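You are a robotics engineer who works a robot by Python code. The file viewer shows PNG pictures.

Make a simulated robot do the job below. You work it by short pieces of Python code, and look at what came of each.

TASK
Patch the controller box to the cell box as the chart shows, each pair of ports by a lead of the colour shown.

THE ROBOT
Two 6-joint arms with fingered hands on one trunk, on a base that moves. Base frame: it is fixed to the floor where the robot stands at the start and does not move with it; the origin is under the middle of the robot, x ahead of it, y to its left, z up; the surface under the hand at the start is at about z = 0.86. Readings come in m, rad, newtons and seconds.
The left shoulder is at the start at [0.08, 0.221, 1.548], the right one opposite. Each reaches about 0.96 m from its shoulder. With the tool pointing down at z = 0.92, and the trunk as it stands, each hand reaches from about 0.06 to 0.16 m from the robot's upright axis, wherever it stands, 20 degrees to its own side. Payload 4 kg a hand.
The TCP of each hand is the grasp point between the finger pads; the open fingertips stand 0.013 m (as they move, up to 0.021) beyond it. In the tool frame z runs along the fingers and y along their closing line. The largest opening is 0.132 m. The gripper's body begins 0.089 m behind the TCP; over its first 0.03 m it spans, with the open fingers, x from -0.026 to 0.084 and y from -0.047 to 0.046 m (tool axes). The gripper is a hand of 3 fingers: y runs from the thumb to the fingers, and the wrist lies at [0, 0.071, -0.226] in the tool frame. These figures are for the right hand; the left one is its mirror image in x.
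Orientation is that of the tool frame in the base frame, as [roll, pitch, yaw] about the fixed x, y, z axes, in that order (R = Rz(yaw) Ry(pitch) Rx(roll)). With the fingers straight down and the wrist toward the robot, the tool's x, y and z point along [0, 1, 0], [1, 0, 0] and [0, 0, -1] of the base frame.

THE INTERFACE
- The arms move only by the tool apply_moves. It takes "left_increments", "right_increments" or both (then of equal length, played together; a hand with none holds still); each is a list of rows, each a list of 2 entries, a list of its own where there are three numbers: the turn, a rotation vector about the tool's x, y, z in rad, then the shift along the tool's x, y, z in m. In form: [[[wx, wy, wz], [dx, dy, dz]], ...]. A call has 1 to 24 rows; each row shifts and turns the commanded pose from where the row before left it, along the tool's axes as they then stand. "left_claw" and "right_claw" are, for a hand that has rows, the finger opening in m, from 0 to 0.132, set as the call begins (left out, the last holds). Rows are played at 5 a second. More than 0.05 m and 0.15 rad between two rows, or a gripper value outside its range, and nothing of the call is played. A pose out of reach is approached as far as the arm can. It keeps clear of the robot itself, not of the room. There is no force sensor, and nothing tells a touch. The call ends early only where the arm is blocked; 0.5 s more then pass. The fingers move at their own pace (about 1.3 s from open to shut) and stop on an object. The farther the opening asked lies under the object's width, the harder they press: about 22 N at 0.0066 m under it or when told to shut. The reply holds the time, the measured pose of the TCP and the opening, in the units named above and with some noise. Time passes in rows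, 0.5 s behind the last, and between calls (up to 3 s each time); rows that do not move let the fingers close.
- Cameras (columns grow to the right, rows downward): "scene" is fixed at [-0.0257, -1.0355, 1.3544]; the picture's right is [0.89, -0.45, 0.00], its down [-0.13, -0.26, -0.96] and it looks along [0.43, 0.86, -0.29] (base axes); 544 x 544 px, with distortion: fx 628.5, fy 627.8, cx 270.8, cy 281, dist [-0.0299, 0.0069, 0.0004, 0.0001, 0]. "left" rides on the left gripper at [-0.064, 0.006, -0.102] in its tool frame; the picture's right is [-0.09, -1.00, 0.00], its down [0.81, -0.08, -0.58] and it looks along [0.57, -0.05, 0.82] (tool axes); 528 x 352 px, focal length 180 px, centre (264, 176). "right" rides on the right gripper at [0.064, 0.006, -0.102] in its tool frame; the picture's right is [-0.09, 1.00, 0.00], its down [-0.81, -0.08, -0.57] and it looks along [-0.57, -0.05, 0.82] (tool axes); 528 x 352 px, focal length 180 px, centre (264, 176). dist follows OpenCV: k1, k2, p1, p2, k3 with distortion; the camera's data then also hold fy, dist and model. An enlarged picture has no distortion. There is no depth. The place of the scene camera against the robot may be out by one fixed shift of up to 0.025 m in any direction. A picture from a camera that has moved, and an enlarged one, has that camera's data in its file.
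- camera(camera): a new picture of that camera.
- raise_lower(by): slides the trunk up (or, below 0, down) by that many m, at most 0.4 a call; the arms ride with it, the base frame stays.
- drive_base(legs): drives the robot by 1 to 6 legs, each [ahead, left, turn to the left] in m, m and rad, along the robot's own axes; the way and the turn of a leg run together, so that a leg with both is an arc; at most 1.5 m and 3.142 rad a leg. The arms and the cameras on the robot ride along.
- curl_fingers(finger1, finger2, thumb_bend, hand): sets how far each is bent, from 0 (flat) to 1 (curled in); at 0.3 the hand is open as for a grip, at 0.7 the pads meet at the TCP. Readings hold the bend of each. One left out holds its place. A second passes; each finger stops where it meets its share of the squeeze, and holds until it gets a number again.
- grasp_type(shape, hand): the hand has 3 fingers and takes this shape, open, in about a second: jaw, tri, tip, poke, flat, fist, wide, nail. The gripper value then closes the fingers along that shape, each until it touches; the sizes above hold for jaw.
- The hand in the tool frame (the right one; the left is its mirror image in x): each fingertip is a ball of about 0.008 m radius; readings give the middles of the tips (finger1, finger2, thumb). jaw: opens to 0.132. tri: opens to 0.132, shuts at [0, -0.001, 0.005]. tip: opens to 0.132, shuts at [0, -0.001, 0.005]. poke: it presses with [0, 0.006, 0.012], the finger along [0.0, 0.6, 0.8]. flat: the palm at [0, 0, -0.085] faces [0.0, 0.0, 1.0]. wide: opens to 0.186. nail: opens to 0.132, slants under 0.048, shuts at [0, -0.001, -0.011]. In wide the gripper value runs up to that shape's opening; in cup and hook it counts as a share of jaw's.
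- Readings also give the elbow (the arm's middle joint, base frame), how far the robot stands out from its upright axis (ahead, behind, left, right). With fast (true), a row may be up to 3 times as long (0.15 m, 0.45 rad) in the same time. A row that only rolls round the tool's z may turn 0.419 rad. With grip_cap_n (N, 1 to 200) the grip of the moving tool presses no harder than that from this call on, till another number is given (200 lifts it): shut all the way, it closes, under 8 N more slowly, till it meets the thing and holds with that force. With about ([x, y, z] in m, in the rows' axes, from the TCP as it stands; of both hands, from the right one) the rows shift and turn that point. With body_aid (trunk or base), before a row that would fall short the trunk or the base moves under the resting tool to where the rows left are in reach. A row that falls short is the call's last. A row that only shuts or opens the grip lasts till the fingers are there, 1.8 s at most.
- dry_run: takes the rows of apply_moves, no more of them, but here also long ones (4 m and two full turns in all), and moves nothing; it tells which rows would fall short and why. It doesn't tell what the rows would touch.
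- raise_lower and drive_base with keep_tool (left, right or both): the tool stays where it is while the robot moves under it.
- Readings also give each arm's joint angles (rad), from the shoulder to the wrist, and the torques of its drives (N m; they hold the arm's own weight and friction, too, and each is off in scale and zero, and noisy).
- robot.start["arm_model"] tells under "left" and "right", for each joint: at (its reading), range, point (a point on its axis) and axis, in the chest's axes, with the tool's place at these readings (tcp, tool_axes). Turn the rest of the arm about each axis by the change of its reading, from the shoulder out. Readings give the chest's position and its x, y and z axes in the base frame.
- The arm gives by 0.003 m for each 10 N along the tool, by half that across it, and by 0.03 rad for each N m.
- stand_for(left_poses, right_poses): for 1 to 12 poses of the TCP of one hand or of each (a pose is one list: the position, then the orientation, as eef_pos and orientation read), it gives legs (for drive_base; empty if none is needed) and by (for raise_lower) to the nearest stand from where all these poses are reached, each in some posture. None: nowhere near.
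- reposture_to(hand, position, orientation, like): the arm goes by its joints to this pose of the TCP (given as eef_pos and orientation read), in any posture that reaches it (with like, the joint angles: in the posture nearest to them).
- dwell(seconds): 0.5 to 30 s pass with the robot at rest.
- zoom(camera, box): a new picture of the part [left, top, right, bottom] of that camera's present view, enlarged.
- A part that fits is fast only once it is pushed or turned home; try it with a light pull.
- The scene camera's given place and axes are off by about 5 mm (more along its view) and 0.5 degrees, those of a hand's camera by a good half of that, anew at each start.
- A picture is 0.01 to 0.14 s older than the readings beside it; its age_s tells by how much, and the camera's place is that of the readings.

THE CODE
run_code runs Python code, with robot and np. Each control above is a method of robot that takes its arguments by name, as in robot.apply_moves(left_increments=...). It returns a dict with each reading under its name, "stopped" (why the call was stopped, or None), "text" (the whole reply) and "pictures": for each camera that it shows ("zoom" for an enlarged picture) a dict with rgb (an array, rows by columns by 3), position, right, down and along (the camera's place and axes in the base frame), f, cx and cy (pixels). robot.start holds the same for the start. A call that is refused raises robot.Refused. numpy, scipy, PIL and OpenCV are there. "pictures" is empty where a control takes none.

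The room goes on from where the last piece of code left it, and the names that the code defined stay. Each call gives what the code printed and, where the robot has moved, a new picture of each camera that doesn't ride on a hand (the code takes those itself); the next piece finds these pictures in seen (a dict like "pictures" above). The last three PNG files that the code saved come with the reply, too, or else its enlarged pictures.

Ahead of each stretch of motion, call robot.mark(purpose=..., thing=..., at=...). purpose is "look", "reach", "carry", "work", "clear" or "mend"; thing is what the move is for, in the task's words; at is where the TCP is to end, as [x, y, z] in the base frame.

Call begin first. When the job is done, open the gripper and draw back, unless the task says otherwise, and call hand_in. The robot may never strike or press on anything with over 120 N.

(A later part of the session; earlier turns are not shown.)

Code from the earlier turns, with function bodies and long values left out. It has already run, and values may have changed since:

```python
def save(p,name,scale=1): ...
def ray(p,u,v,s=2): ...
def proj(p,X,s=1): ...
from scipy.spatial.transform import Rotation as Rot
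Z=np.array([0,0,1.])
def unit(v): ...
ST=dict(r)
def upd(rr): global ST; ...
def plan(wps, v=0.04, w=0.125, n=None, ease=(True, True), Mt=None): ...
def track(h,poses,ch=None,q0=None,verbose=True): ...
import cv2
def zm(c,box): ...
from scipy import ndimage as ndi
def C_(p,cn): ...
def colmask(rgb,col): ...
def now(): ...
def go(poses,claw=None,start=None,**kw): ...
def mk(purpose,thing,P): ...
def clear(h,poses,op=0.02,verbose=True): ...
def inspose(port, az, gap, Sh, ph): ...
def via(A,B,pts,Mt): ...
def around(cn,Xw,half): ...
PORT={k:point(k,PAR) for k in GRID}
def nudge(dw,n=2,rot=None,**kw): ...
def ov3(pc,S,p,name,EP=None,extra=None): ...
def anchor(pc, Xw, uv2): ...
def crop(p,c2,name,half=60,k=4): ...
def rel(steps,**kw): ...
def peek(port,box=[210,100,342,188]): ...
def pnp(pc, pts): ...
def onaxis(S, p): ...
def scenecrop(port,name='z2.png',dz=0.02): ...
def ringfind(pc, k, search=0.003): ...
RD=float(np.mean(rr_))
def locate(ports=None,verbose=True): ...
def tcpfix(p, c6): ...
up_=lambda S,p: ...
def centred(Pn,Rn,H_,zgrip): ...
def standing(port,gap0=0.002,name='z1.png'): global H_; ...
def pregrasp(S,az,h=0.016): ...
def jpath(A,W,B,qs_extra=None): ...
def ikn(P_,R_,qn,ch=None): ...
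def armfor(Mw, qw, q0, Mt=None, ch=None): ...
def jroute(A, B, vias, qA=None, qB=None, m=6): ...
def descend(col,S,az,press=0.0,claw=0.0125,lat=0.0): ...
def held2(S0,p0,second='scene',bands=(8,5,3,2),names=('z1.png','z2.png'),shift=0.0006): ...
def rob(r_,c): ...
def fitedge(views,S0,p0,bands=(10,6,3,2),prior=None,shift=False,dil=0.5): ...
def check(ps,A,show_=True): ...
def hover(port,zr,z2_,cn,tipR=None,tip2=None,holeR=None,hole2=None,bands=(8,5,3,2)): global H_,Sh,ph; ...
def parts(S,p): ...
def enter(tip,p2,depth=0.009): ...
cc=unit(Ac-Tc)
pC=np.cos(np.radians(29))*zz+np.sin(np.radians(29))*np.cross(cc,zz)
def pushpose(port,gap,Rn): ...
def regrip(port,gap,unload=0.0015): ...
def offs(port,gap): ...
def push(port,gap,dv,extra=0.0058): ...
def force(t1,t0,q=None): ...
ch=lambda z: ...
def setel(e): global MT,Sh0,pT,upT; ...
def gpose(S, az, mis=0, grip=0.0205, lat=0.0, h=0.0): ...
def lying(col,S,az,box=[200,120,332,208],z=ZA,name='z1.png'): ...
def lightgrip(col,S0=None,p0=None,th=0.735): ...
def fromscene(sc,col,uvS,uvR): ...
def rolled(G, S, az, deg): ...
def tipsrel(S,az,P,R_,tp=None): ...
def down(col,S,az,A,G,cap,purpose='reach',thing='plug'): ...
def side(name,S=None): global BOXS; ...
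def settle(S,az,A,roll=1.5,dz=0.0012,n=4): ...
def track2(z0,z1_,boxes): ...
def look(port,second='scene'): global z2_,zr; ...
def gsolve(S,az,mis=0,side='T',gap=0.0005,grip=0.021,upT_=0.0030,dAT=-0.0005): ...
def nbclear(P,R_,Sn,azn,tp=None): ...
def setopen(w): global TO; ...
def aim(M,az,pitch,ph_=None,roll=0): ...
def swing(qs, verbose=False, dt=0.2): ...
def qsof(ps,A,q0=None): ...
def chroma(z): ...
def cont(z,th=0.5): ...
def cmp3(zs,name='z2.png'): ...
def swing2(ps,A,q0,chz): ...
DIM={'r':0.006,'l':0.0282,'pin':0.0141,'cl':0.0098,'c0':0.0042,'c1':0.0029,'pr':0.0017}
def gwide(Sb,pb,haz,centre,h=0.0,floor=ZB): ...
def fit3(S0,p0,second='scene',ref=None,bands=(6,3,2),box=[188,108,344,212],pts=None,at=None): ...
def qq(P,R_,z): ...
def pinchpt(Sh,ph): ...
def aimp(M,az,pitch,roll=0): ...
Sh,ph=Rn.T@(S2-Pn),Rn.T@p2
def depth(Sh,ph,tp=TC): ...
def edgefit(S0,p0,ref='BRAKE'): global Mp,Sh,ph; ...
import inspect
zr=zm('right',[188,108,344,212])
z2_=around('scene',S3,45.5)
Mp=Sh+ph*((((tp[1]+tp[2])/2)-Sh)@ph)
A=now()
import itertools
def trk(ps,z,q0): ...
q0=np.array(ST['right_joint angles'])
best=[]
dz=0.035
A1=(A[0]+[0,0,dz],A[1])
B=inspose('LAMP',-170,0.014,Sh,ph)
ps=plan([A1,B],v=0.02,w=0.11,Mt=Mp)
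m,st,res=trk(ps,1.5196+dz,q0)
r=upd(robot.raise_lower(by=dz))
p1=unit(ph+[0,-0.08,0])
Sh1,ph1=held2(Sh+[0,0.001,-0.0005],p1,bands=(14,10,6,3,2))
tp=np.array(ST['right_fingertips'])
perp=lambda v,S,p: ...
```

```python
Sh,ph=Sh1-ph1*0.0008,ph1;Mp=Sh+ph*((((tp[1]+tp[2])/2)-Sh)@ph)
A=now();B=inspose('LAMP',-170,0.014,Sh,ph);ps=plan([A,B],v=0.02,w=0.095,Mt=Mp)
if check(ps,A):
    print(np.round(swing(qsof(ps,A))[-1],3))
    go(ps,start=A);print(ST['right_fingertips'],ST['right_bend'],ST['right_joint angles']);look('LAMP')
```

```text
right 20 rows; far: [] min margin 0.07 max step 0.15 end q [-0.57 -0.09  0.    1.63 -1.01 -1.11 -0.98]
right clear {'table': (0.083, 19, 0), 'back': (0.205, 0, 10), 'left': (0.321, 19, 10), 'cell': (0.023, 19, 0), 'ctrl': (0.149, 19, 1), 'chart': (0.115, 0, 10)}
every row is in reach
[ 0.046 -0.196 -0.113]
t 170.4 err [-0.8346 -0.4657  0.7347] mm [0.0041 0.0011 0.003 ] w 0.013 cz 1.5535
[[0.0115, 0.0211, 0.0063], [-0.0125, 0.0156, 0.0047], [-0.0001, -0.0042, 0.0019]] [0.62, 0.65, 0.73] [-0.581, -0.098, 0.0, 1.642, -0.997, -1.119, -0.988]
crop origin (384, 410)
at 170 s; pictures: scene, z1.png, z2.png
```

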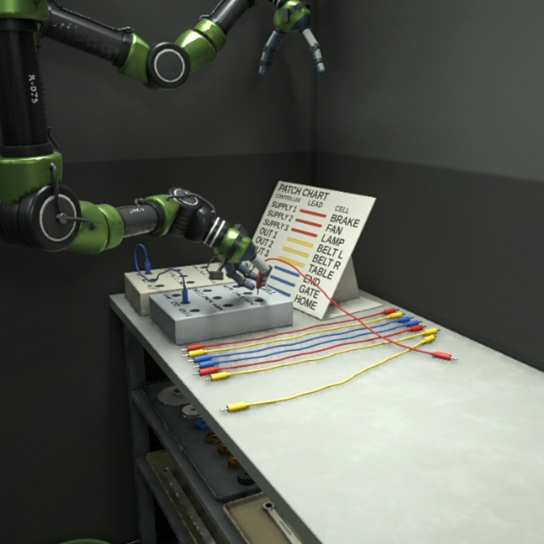

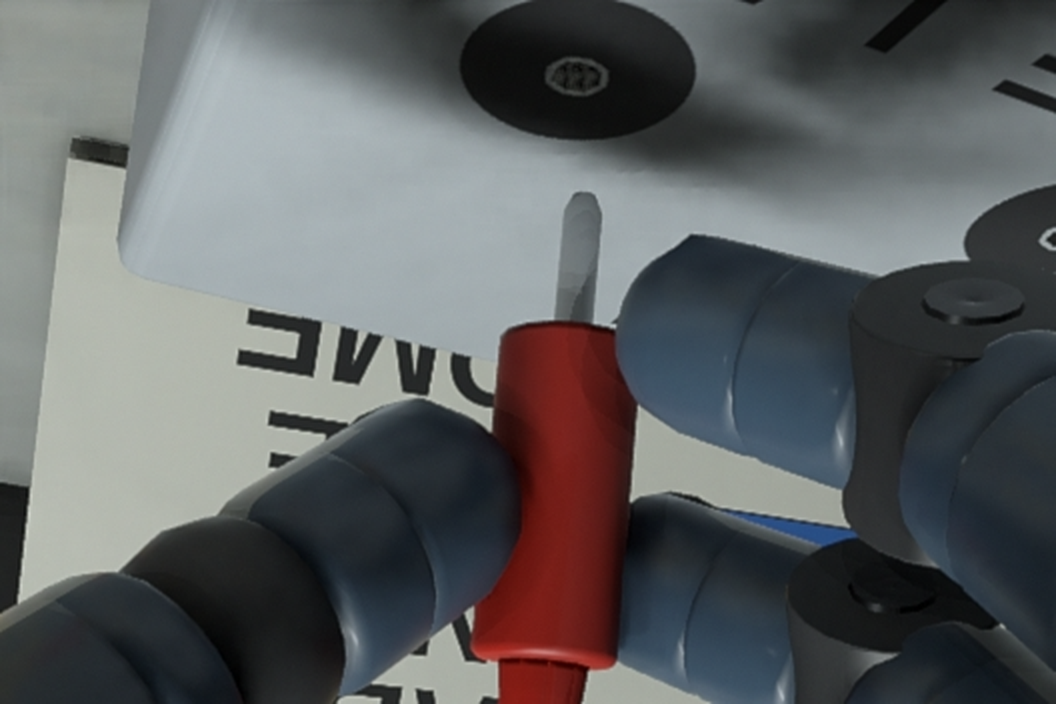

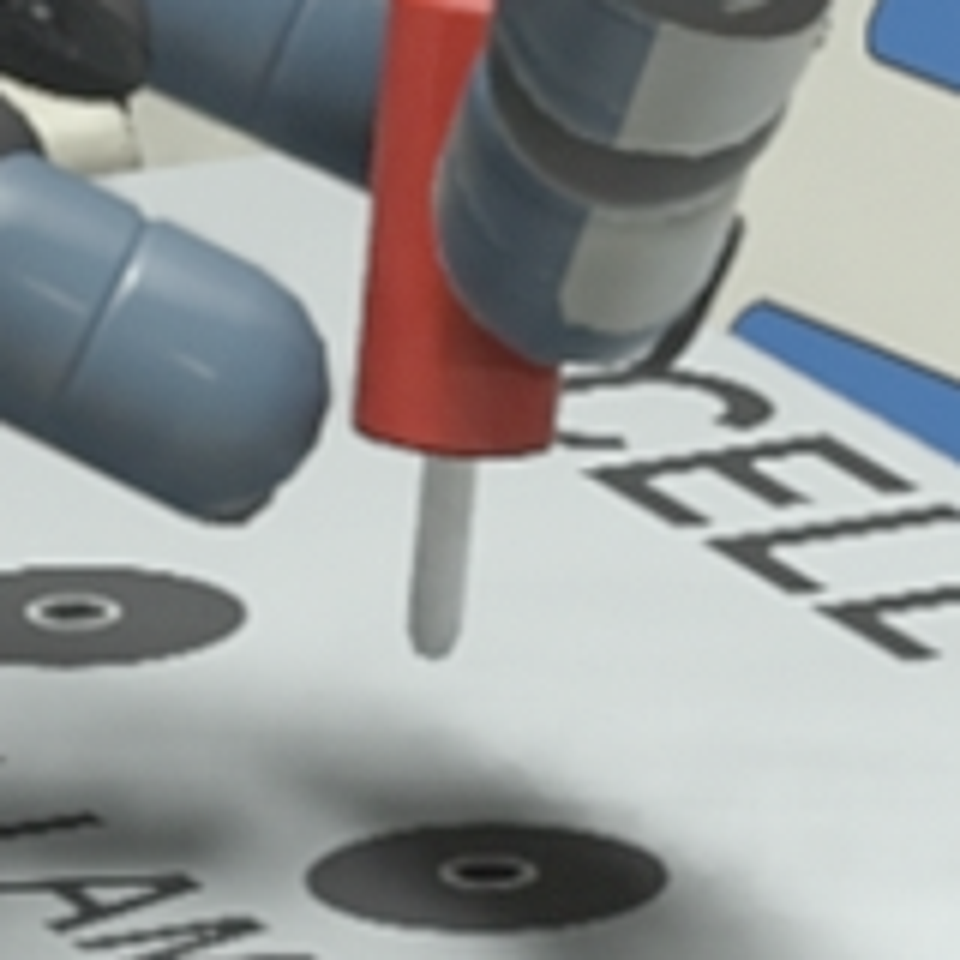

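```python
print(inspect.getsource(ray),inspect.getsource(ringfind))
tip,p2=hover('LAMP',zr,z2_,'scene',tipR=(583,193),tip2=(384+433/3,410+658/3))
tp=np.array(ST['right_fingertips']);print(depth(Sh,ph,tp),[round(perp(t,Sh,ph),1) for t in tp],[round((Sh-t)@ph*1e3,1) for t in tp])
```

```text
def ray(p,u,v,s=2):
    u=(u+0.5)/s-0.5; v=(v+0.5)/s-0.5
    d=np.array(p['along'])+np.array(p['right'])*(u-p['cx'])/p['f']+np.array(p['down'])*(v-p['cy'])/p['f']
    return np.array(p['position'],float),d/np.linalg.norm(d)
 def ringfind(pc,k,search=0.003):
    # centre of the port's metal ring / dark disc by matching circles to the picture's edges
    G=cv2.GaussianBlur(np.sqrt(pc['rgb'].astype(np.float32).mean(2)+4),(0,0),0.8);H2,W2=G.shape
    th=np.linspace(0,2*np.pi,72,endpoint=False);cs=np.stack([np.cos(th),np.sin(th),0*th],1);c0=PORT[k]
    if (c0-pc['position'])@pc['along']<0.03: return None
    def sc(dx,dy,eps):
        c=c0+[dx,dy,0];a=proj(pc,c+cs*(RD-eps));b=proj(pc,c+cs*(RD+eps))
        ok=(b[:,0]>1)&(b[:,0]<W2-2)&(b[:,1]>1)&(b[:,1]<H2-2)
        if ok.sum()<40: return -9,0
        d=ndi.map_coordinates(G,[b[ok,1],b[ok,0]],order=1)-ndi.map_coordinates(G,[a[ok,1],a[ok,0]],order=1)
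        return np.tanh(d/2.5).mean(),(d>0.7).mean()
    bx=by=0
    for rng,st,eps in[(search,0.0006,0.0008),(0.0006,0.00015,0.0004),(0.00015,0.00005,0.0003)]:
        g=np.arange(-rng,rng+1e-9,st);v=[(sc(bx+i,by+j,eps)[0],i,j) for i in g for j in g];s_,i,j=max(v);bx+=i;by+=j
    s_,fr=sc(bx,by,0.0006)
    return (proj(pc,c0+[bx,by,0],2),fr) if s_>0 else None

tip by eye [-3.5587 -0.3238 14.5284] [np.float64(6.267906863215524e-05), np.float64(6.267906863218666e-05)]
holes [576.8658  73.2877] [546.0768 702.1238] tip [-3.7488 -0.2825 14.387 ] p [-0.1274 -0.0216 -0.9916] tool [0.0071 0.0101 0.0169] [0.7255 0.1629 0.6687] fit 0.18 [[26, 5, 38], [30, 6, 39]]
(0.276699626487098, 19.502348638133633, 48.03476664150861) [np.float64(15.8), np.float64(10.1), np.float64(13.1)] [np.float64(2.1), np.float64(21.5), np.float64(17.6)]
at 170 s; pictures: z1.png, z2.png
```

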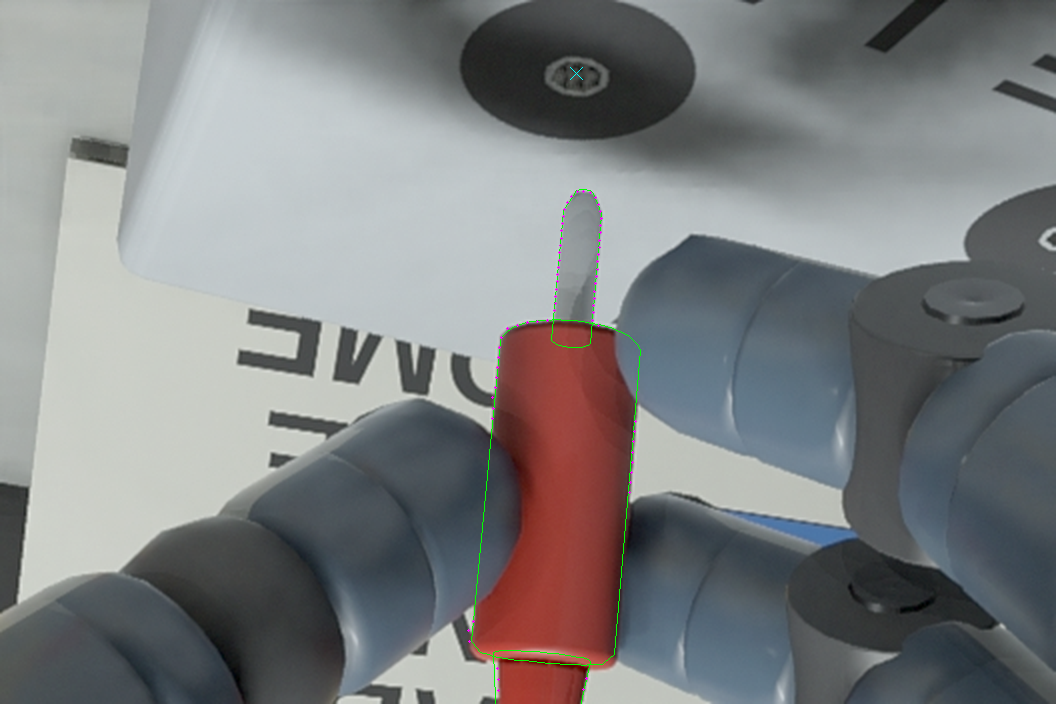

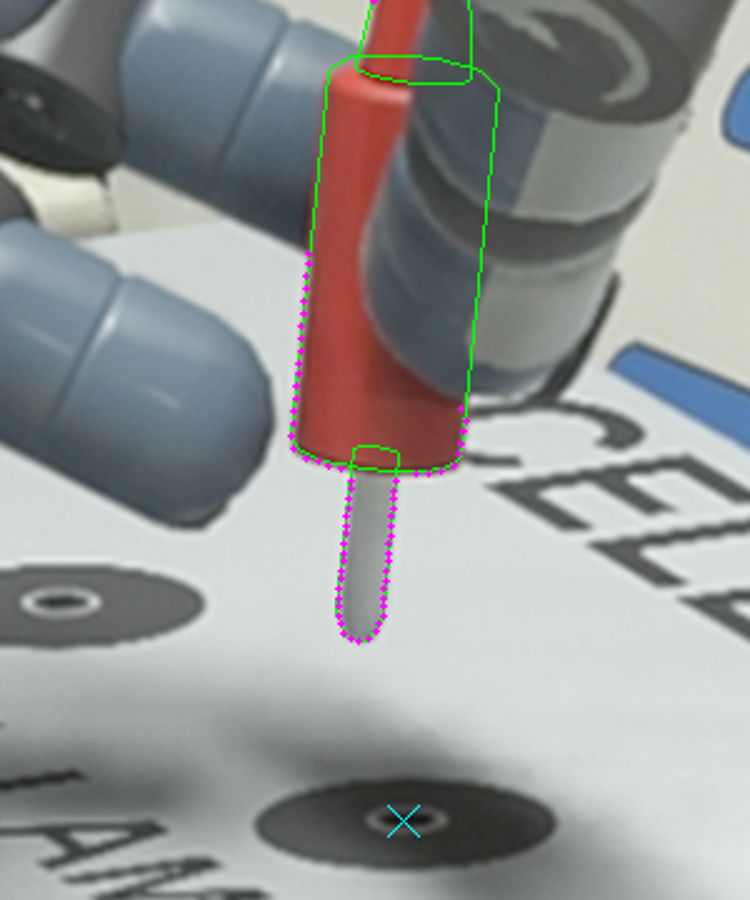

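```python
print(pC)
mk('work','plug into LAMP',now()[0]+[0.003,0,-0.022])
enter(tip,p2,depth=0.0078);look('LAMP')
```

```text
[0.4234 0.2362 0.8746]
t 172.1 err [-1.4116 -0.1866 -0.0341] mm [-0.0008  0.0025 -0.0013] w 0.0131 cz 1.5536
[[0.0115, 0.0211, 0.0063], [-0.0125, 0.0156, 0.0047], [-0.0001, -0.0042, 0.0019]] [1.58, 5.01, -1.17, 6.04, -0.36, 0.19, 0.0]
crop origin (384, 410)
at 172 s; pictures: scene, z1.png, z2.png
```

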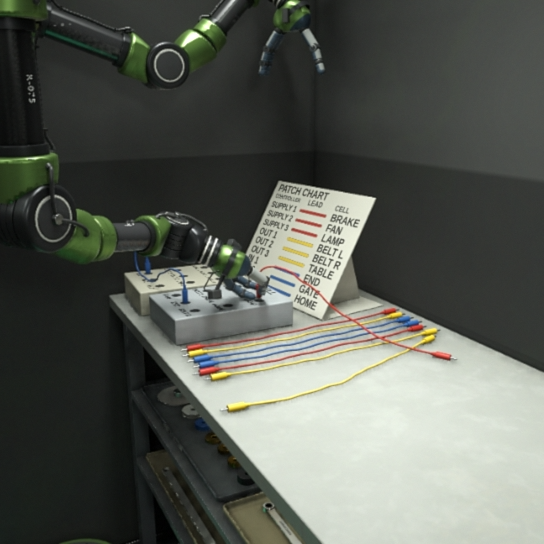

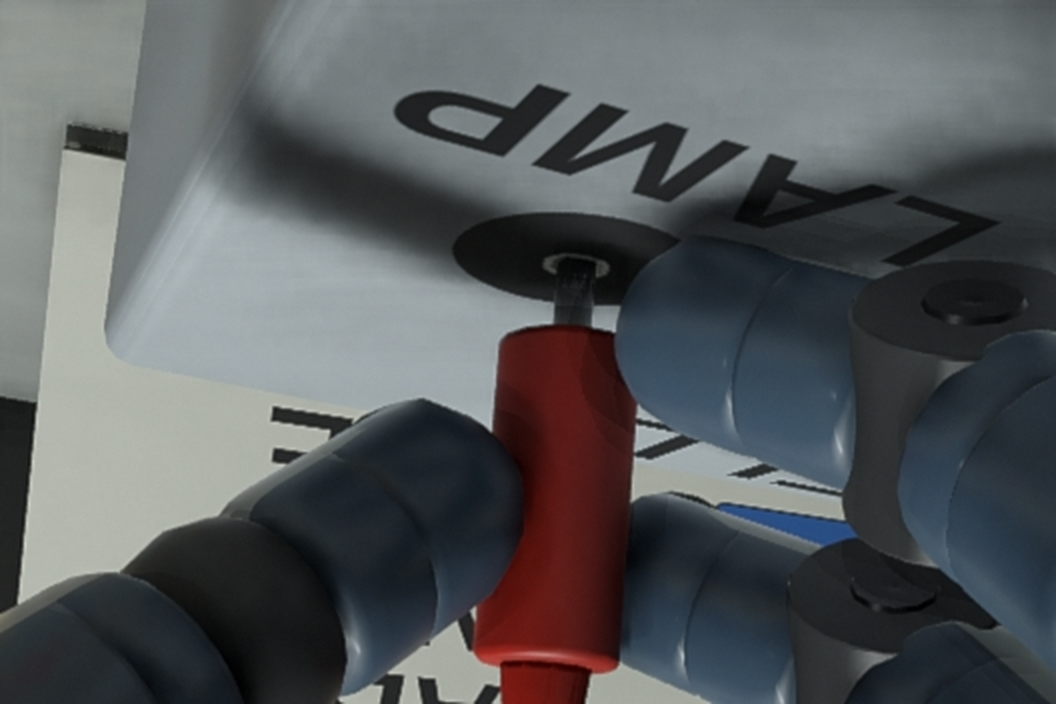

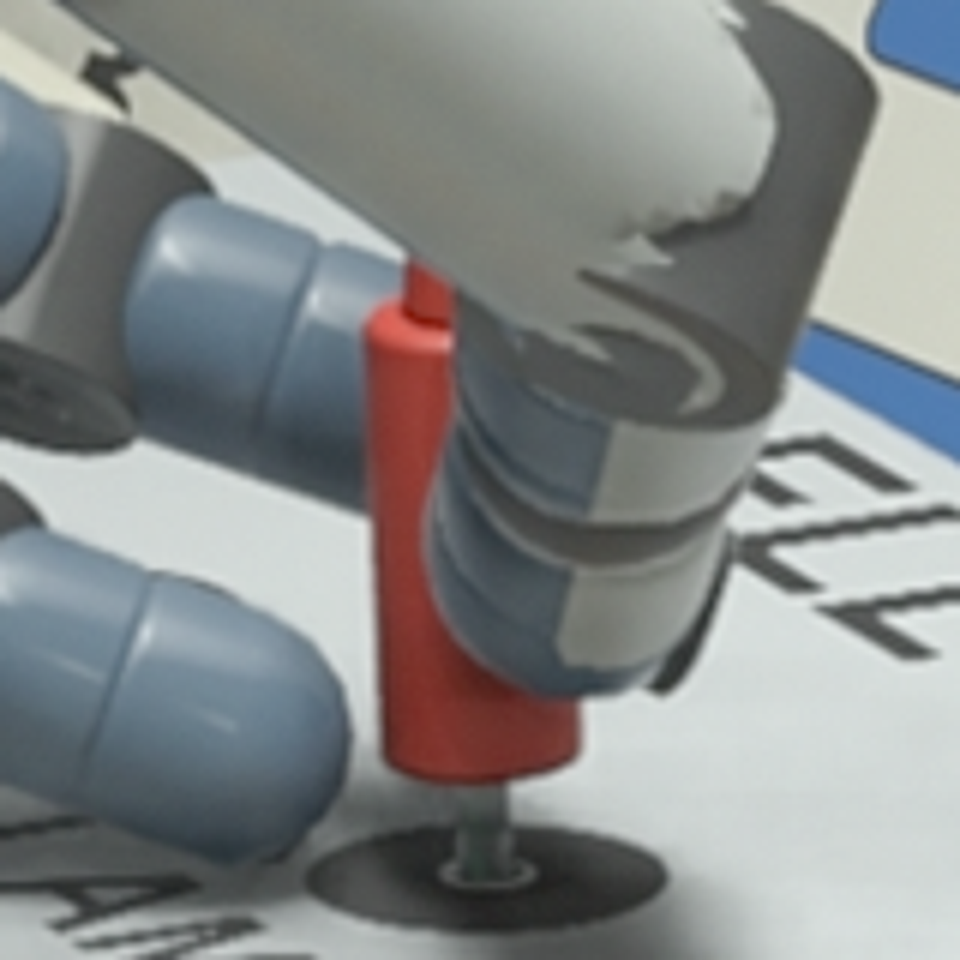

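```python
gap,dv=regrip('LAMP',0.0047);print(gap,dv,ST['right_fingertips']);scenecrop('LAMP')
```

```text
ports [] [0. 0. 0. 0. 0. 0.] res 0.0
shift [-2.4778  4.5362 -1.8521] turn 21.6
t 174.8 err [-0.0577 -0.8911 -1.8329] mm [ 0.0029  0.0039 -0.0042] w 0.0141 cz 1.5537
ports ['BRAKE', 'HOME', 'LAMP'] [-0.0011 -0.0007  0.0019 -0.0002 -0.0003 -0.0003] res 0.5
gap [-0.352   0.8572  7.5738] [ 0.016  -0.038  -0.9992] fit 0.77 [37, 9, 10] tips z [np.float64(9.8), np.float64(21.9), np.float64(26.1)]
left over: along pinch 0.5 across -1.1 up 5.7
0.007573798347114136 [-0.0012  0.0004  0.0057] [[0.012, 0.0252, 0.0058], [-0.0122, 0.0161, 0.0061], [-0.0006, -0.008, 0.002]]
at 175 s; pictures: scene, z1.png, z2.png
```

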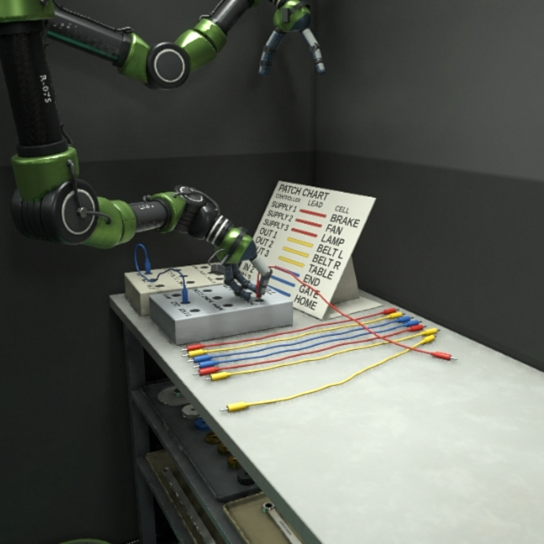

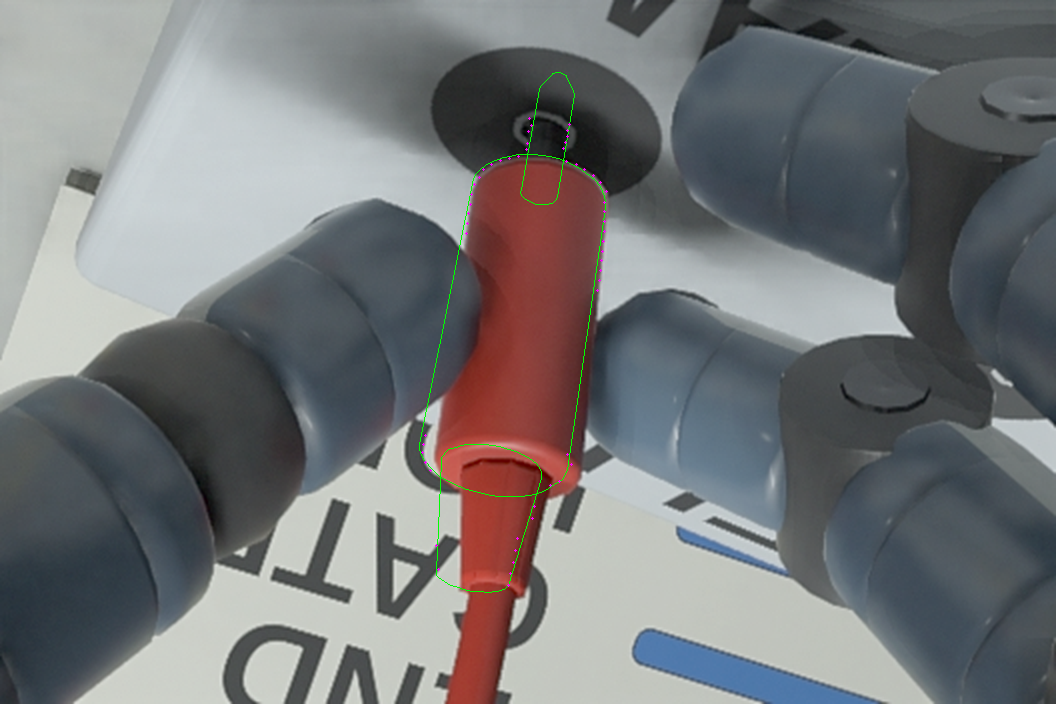

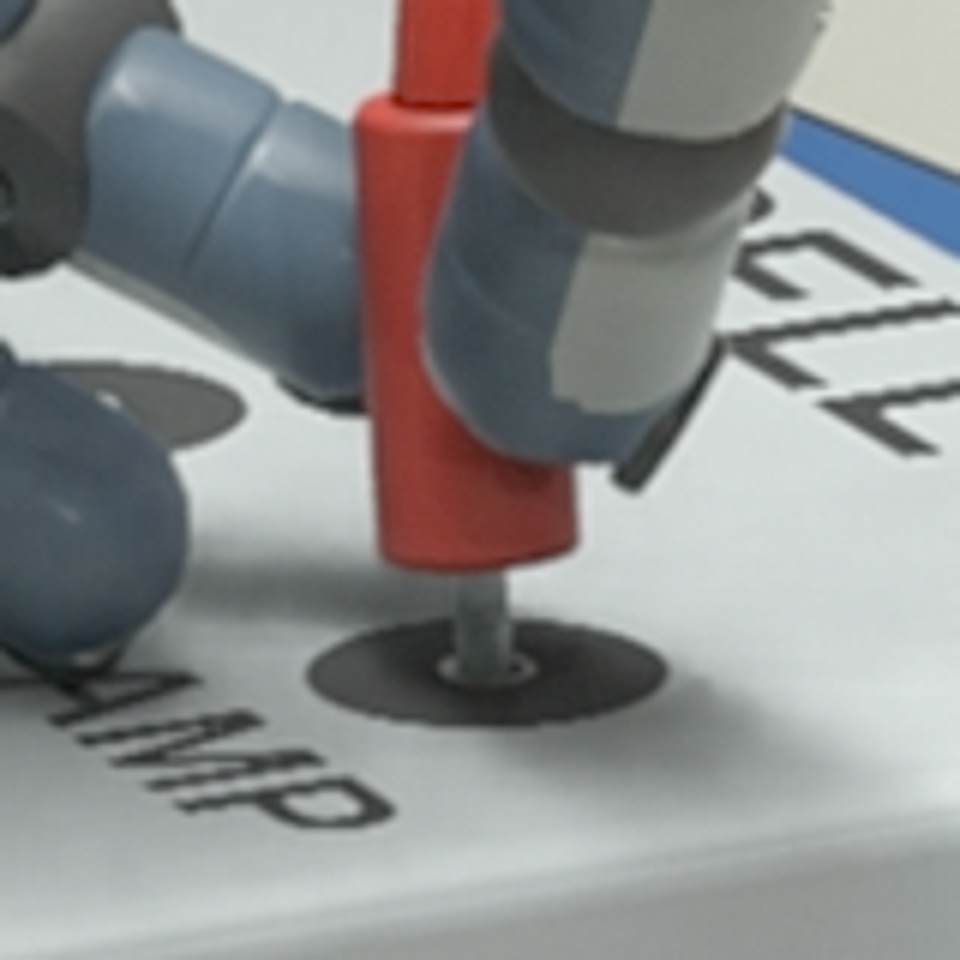

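```python
rr=rel([[0,0,0],[-0.0005,0.0002,0.002],[-0.0005,0.0002,0.0022]],right_claw=0.018)
gap,dv=offs('LAMP',0.006);print(gap,dv);scenecrop('LAMP')
```

```text
t 176.5 None moved [0.2978 0.3953 3.0758] asked [-1.   0.4  4.2] [[0.0116, 0.0189, 0.0059], [-0.0117, 0.0155, 0.0048], [-0.0006, -0.008, 0.002]] [0.63, 0.65, 0.69] [1.07, 8.76, -1.27, 8.07, -0.64, 0.53, 0.16]
ports ['BRAKE', 'HOME'] [-0.0002 -0.0008  0.0006  0.0002 -0.001   0.0005] res 0.6
gap [-0.3618  0.868   4.724 ] [ 0.0174 -0.0404 -0.999 ] fit 0.88 [22, 11, 7] tips z [np.float64(14.6), np.float64(26.3), np.float64(29.5)]
left over: along pinch -0.2 across -0.1 up -0.5
0.004724037236038647 [-0.     -0.0002 -0.0005]
at 176 s; pictures: scene, z1.png, z2.png
```

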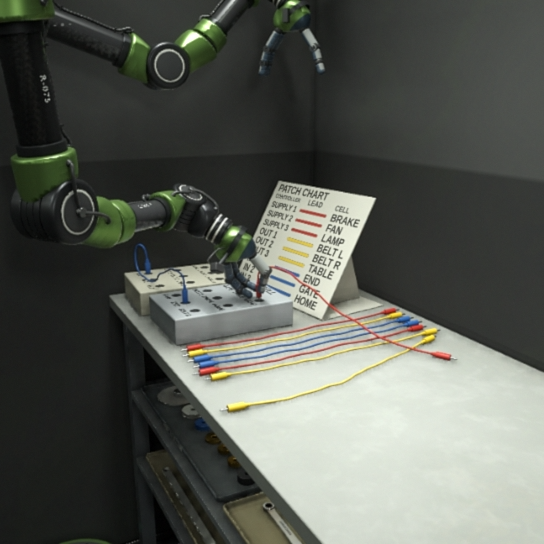

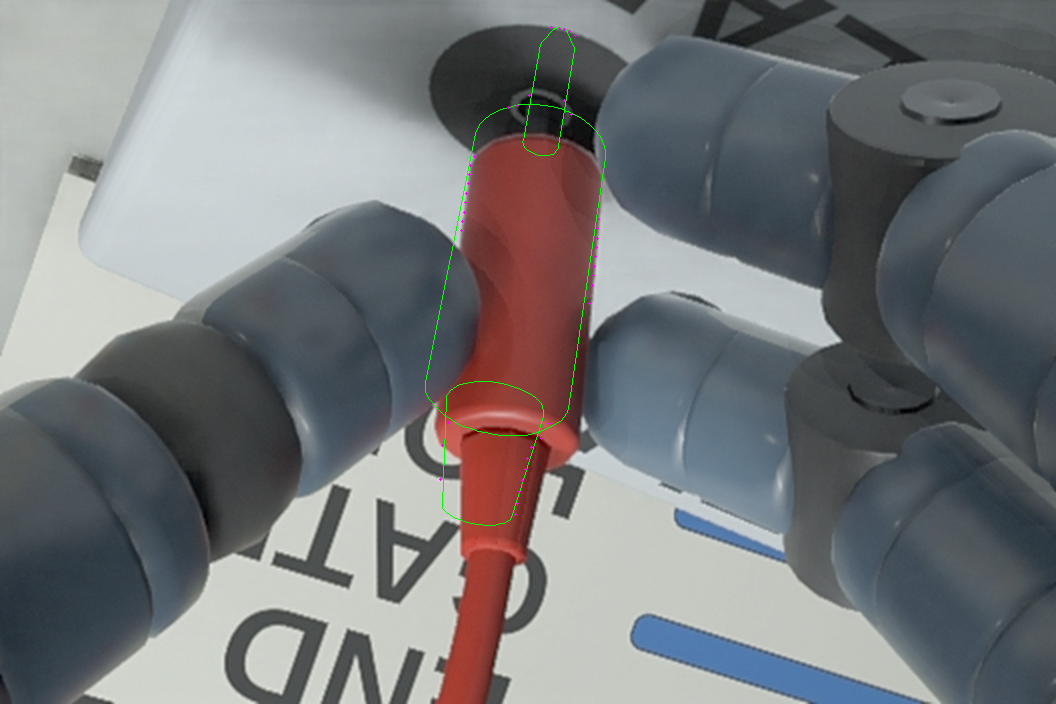

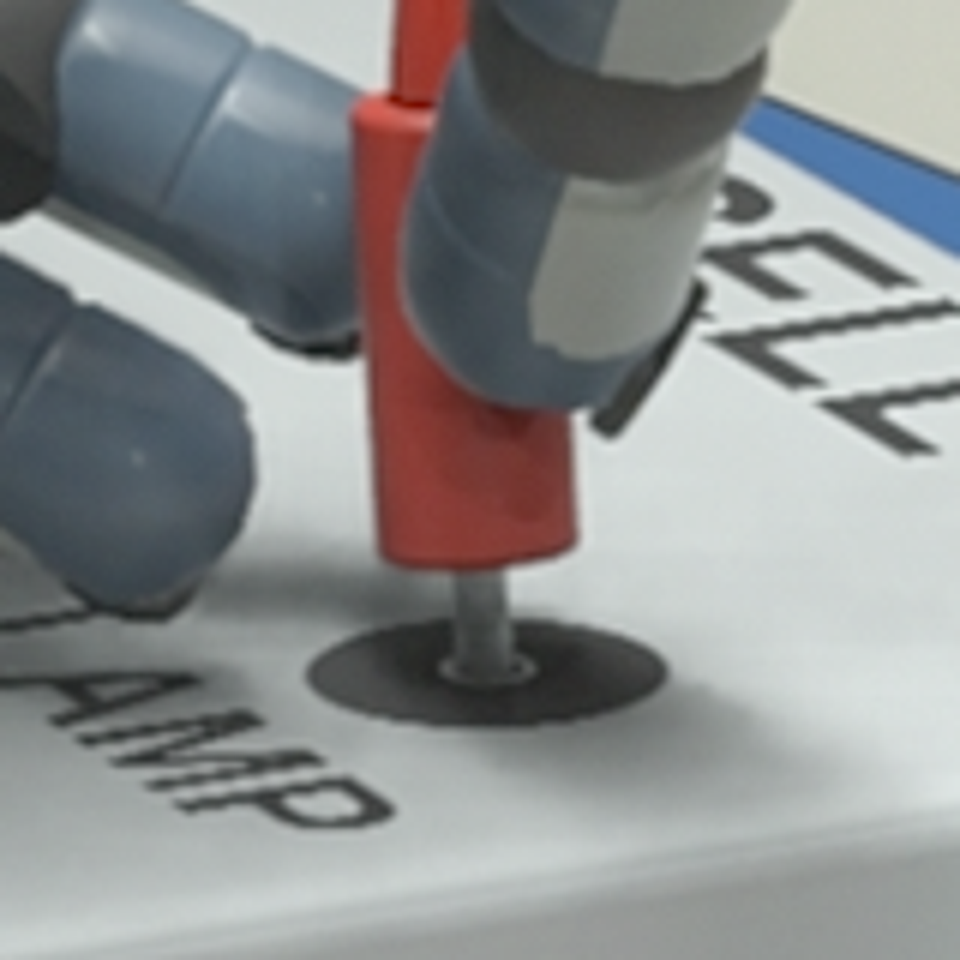

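```python
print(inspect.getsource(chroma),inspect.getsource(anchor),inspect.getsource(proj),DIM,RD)
def colmask(rgb,col):
    a=rgb.astype(float)+4;r,g,b=a[...,0],a[...,1],a[...,2]
    if col=='red': return (r-(g+b)/2)/(r+g+b)
    if col=='yellow': return ((r+g)/2-b)/(r+g+b)
    return (b-r)/(r+g+b)-0.03
def gapscene(port,col,name='z2.png'):
    zs_=scenecrop(port,name);sc=C_(zs_,'scene');f_=ringfind(sc,port,0.004)
    if f_: sc=anchor(sc,PORT[port],f_[0])
    H=PORT[port];v=sc['position']-H;v=unit([v[0],v[1],0]);gs=np.arange(-0.002,0.02,0.0001)
    M=cv2.GaussianBlur(colmask(sc['rgb'],col).astype(np.float32),(0,0),0.6);out=[]
    for a in(-25,0,25):
        w=Rot.from_rotvec(Z*np.radians(a)).apply(v);uv=proj(sc,H+0.0056*w+np.outer(gs,Z));s=ndi.map_coordinates(M,[uv[:,1],uv[:,0]],order=1)
        lo,hi=s[:5].mean(),np.percentile(s,85);i=np.argmax(s>(lo+hi)/2);out.append(round(float(gs[i]*1e3),1))
    print('gap by scene',out,'ring',None if not f_ else round(f_[1],2));return np.median(out)/1e3
gapscene('END','blue','z1.png');gapscene('LAMP','red')
```

```text
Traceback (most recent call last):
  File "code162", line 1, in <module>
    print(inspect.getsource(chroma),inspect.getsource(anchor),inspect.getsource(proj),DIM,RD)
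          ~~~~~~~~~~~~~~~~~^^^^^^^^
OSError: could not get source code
at 176 s; pictures: none, as the robot has not moved
```

```python
def colmask(rgb,col):
    a=rgb.astype(float)+4;r,g,b=a[...,0],a[...,1],a[...,2]
    if col=='red': return (r-(g+b)/2)/(r+g+b)
    if col=='yellow': return ((r+g)/2-b)/(r+g+b)
    return (b-r)/(r+g+b)-0.03
def gapscene(port,col,name='z2.png'):
    zs_=scenecrop(port,name);sc=C_(zs_,'scene');f_=ringfind(sc,port,0.004)
    if f_: sc=anchor(sc,PORT[port],f_[0])
    H=PORT[port];v=sc['position']-H;v=unit([v[0],v[1],0]);gs=np.arange(-0.003,0.02,0.0001)
    M=cv2.GaussianBlur(colmask(sc['rgb'],col).astype(np.float32),(0,0),0.6);out=[]
    for a in(-25,0,25):
        w=Rot.from_rotvec(Z*np.radians(a)).apply(v);uv=proj(sc,H+0.0056*w+np.outer(gs,Z));s=ndi.map_coordinates(M,[uv[:,1],uv[:,0]],order=1)
        lo,hi=s[:5].mean(),np.percentile(s,85);i=np.argmax(s>(lo+hi)/2);out.append(round(float(gs[i]*1e3),1))
    print('gap by scene',out,'ring',None if not f_ else round(f_[1],2));return np.median(out)/1e3
print(DIM,RD)
gapscene('END','blue','z1.png');gapscene('LAMP','red')
```

```text
{'r': 0.006, 'l': 0.0282, 'pin': 0.0141, 'cl': 0.0098, 'c0': 0.0042, 'c1': 0.0029, 'pr': 0.0017} 0.010949999999999982
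gap by scene [0.2, 0.2, 0.1] ring 0.82
gap by scene [8.2, 8.3, 8.7] ring 0.94
at 176 s; pictures: z1.png, z2.png
```

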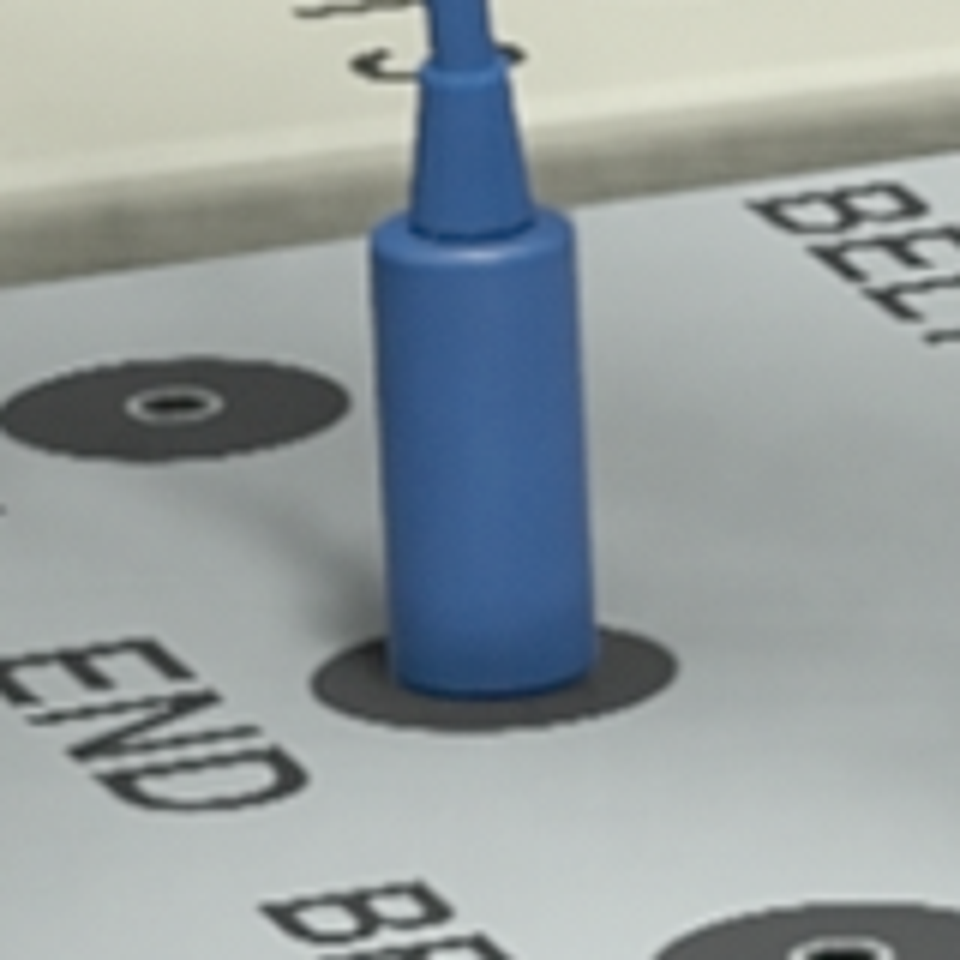

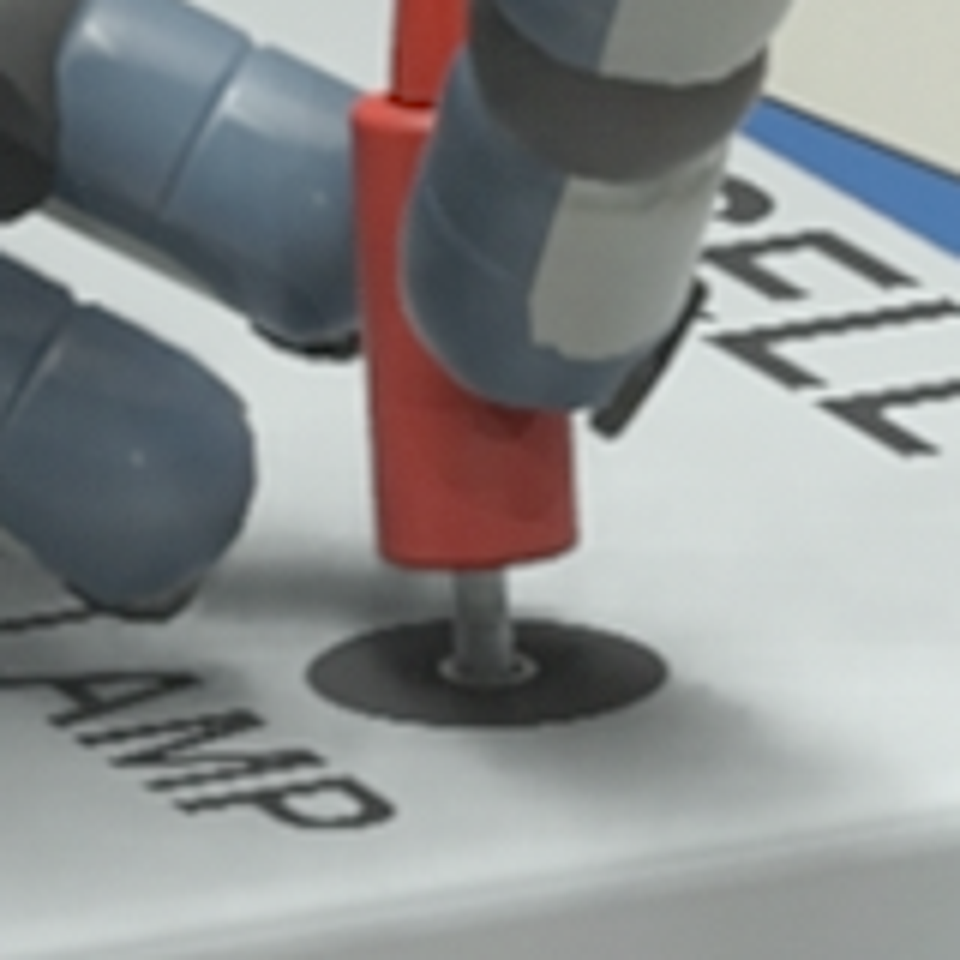

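```python
Pn,Rn=now();u=Rn@cc;u=unit([u[0],u[1],0])
nudge(-0.0022*u+[0,0,0.0005],n=1)
gap=gapscene('LAMP','red');zr=zm('right',[200,125,332,213]);save(zr,'z1.png',2)
```

```text
t 177.1 None moved [ 0.415  -1.9698  1.6799] [[0.0119, 0.0176, 0.0065], [-0.0117, 0.0174, 0.0042], [-0.0003, -0.0066, 0.0023]] [0.64, 0.65, 0.69] [1.81, 8.44, -1.24, 7.93, -0.7, 0.4, 0.09]
gap by scene [7.9, 8.0, 8.4] ring 0.94
at 177 s; pictures: scene, z2.png, z1.png
```

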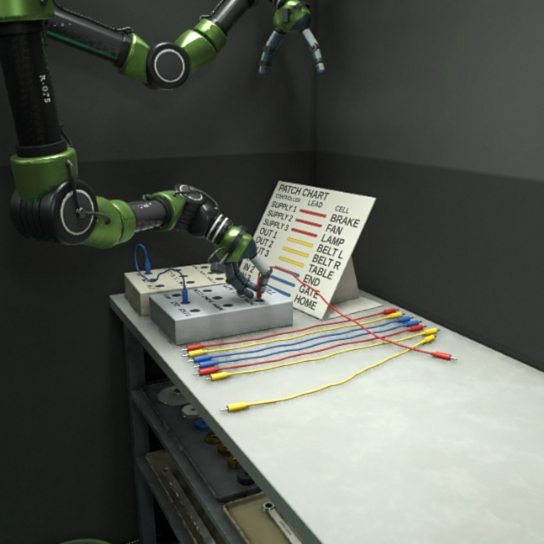

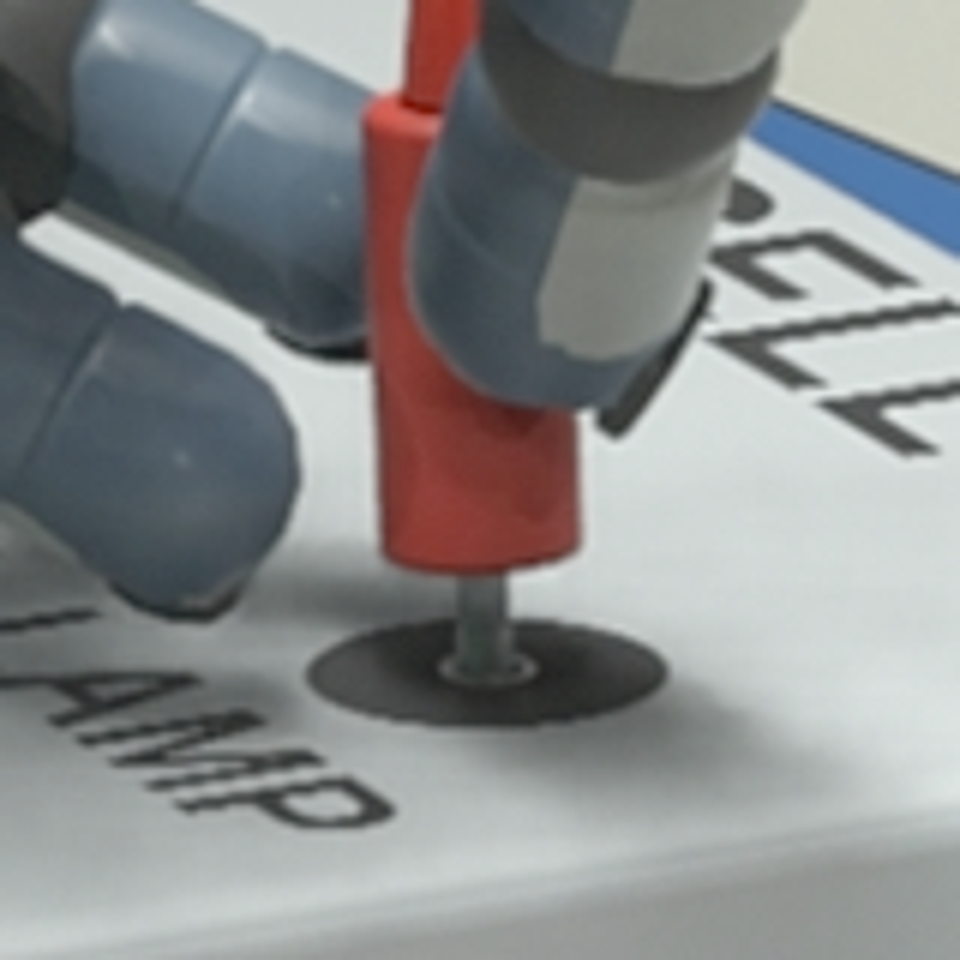

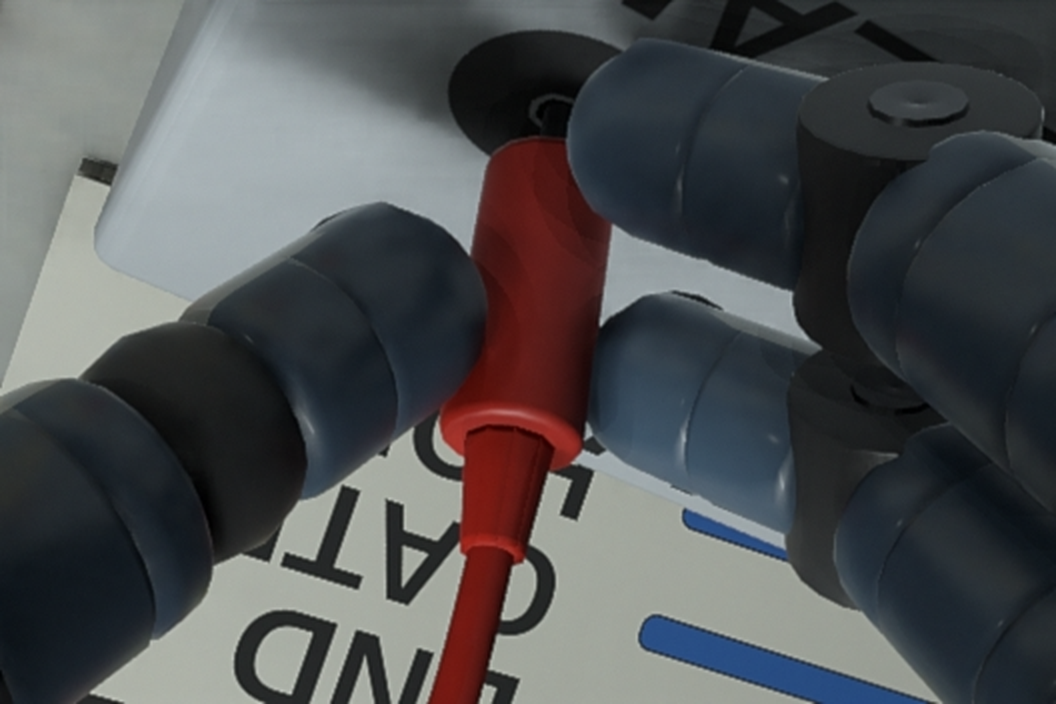

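```python
def push2(port,col,gap,dv=(0,0),extra=0.0088):
    Pn,Rn=now();mk('work','plug into '+port,Pn+[0,0,-gap]);t0=ST['right_joint torques']
    r=upd(robot.curl_fingers(finger1=0.715,finger2=0.77,thumb_bend=0.74,hand='right'));print(r['right_fingertips'],r['right_bend'],r['right_joint torques'])
    D=gap+extra;n=int(np.ceil(D/0.0035));rel([[dv[0]/n,dv[1]/n,-D/n]]*n);print('force',force(ST['right_joint torques'],t0))
    g=gapscene(port,col);save(zm('right',[200,125,332,213]),'z1.png',2);return g
g=push2('LAMP','red',0.0079)
```

```text
[[0.0129, 0.0071, 0.0034], [-0.0123, 0.0125, 0.0035], [0.0003, -0.0063, 0.0037]] [0.71, 0.67, 0.7] [1.0, 8.08, -1.18, 7.2, -0.39, 0.39, 0.13]
t 179.6 None moved [ -1.3444   1.5494 -10.2968] asked [  0.    0.  -16.7] [[0.0113, 0.0053, 0.0042], [-0.0119, 0.0116, 0.0032], [0.0005, -0.0061, 0.0028]] [0.71, 0.69, 0.7] [2.29, 5.09, -1.34, 2.59, 0.36, 0.3, -0.12]
force [  5.392    0.2587 -13.6307]
gap by scene [-0.5, -2.2, -1.1] ring 0.6
at 180 s; pictures: scene, z2.png, z1.png
```

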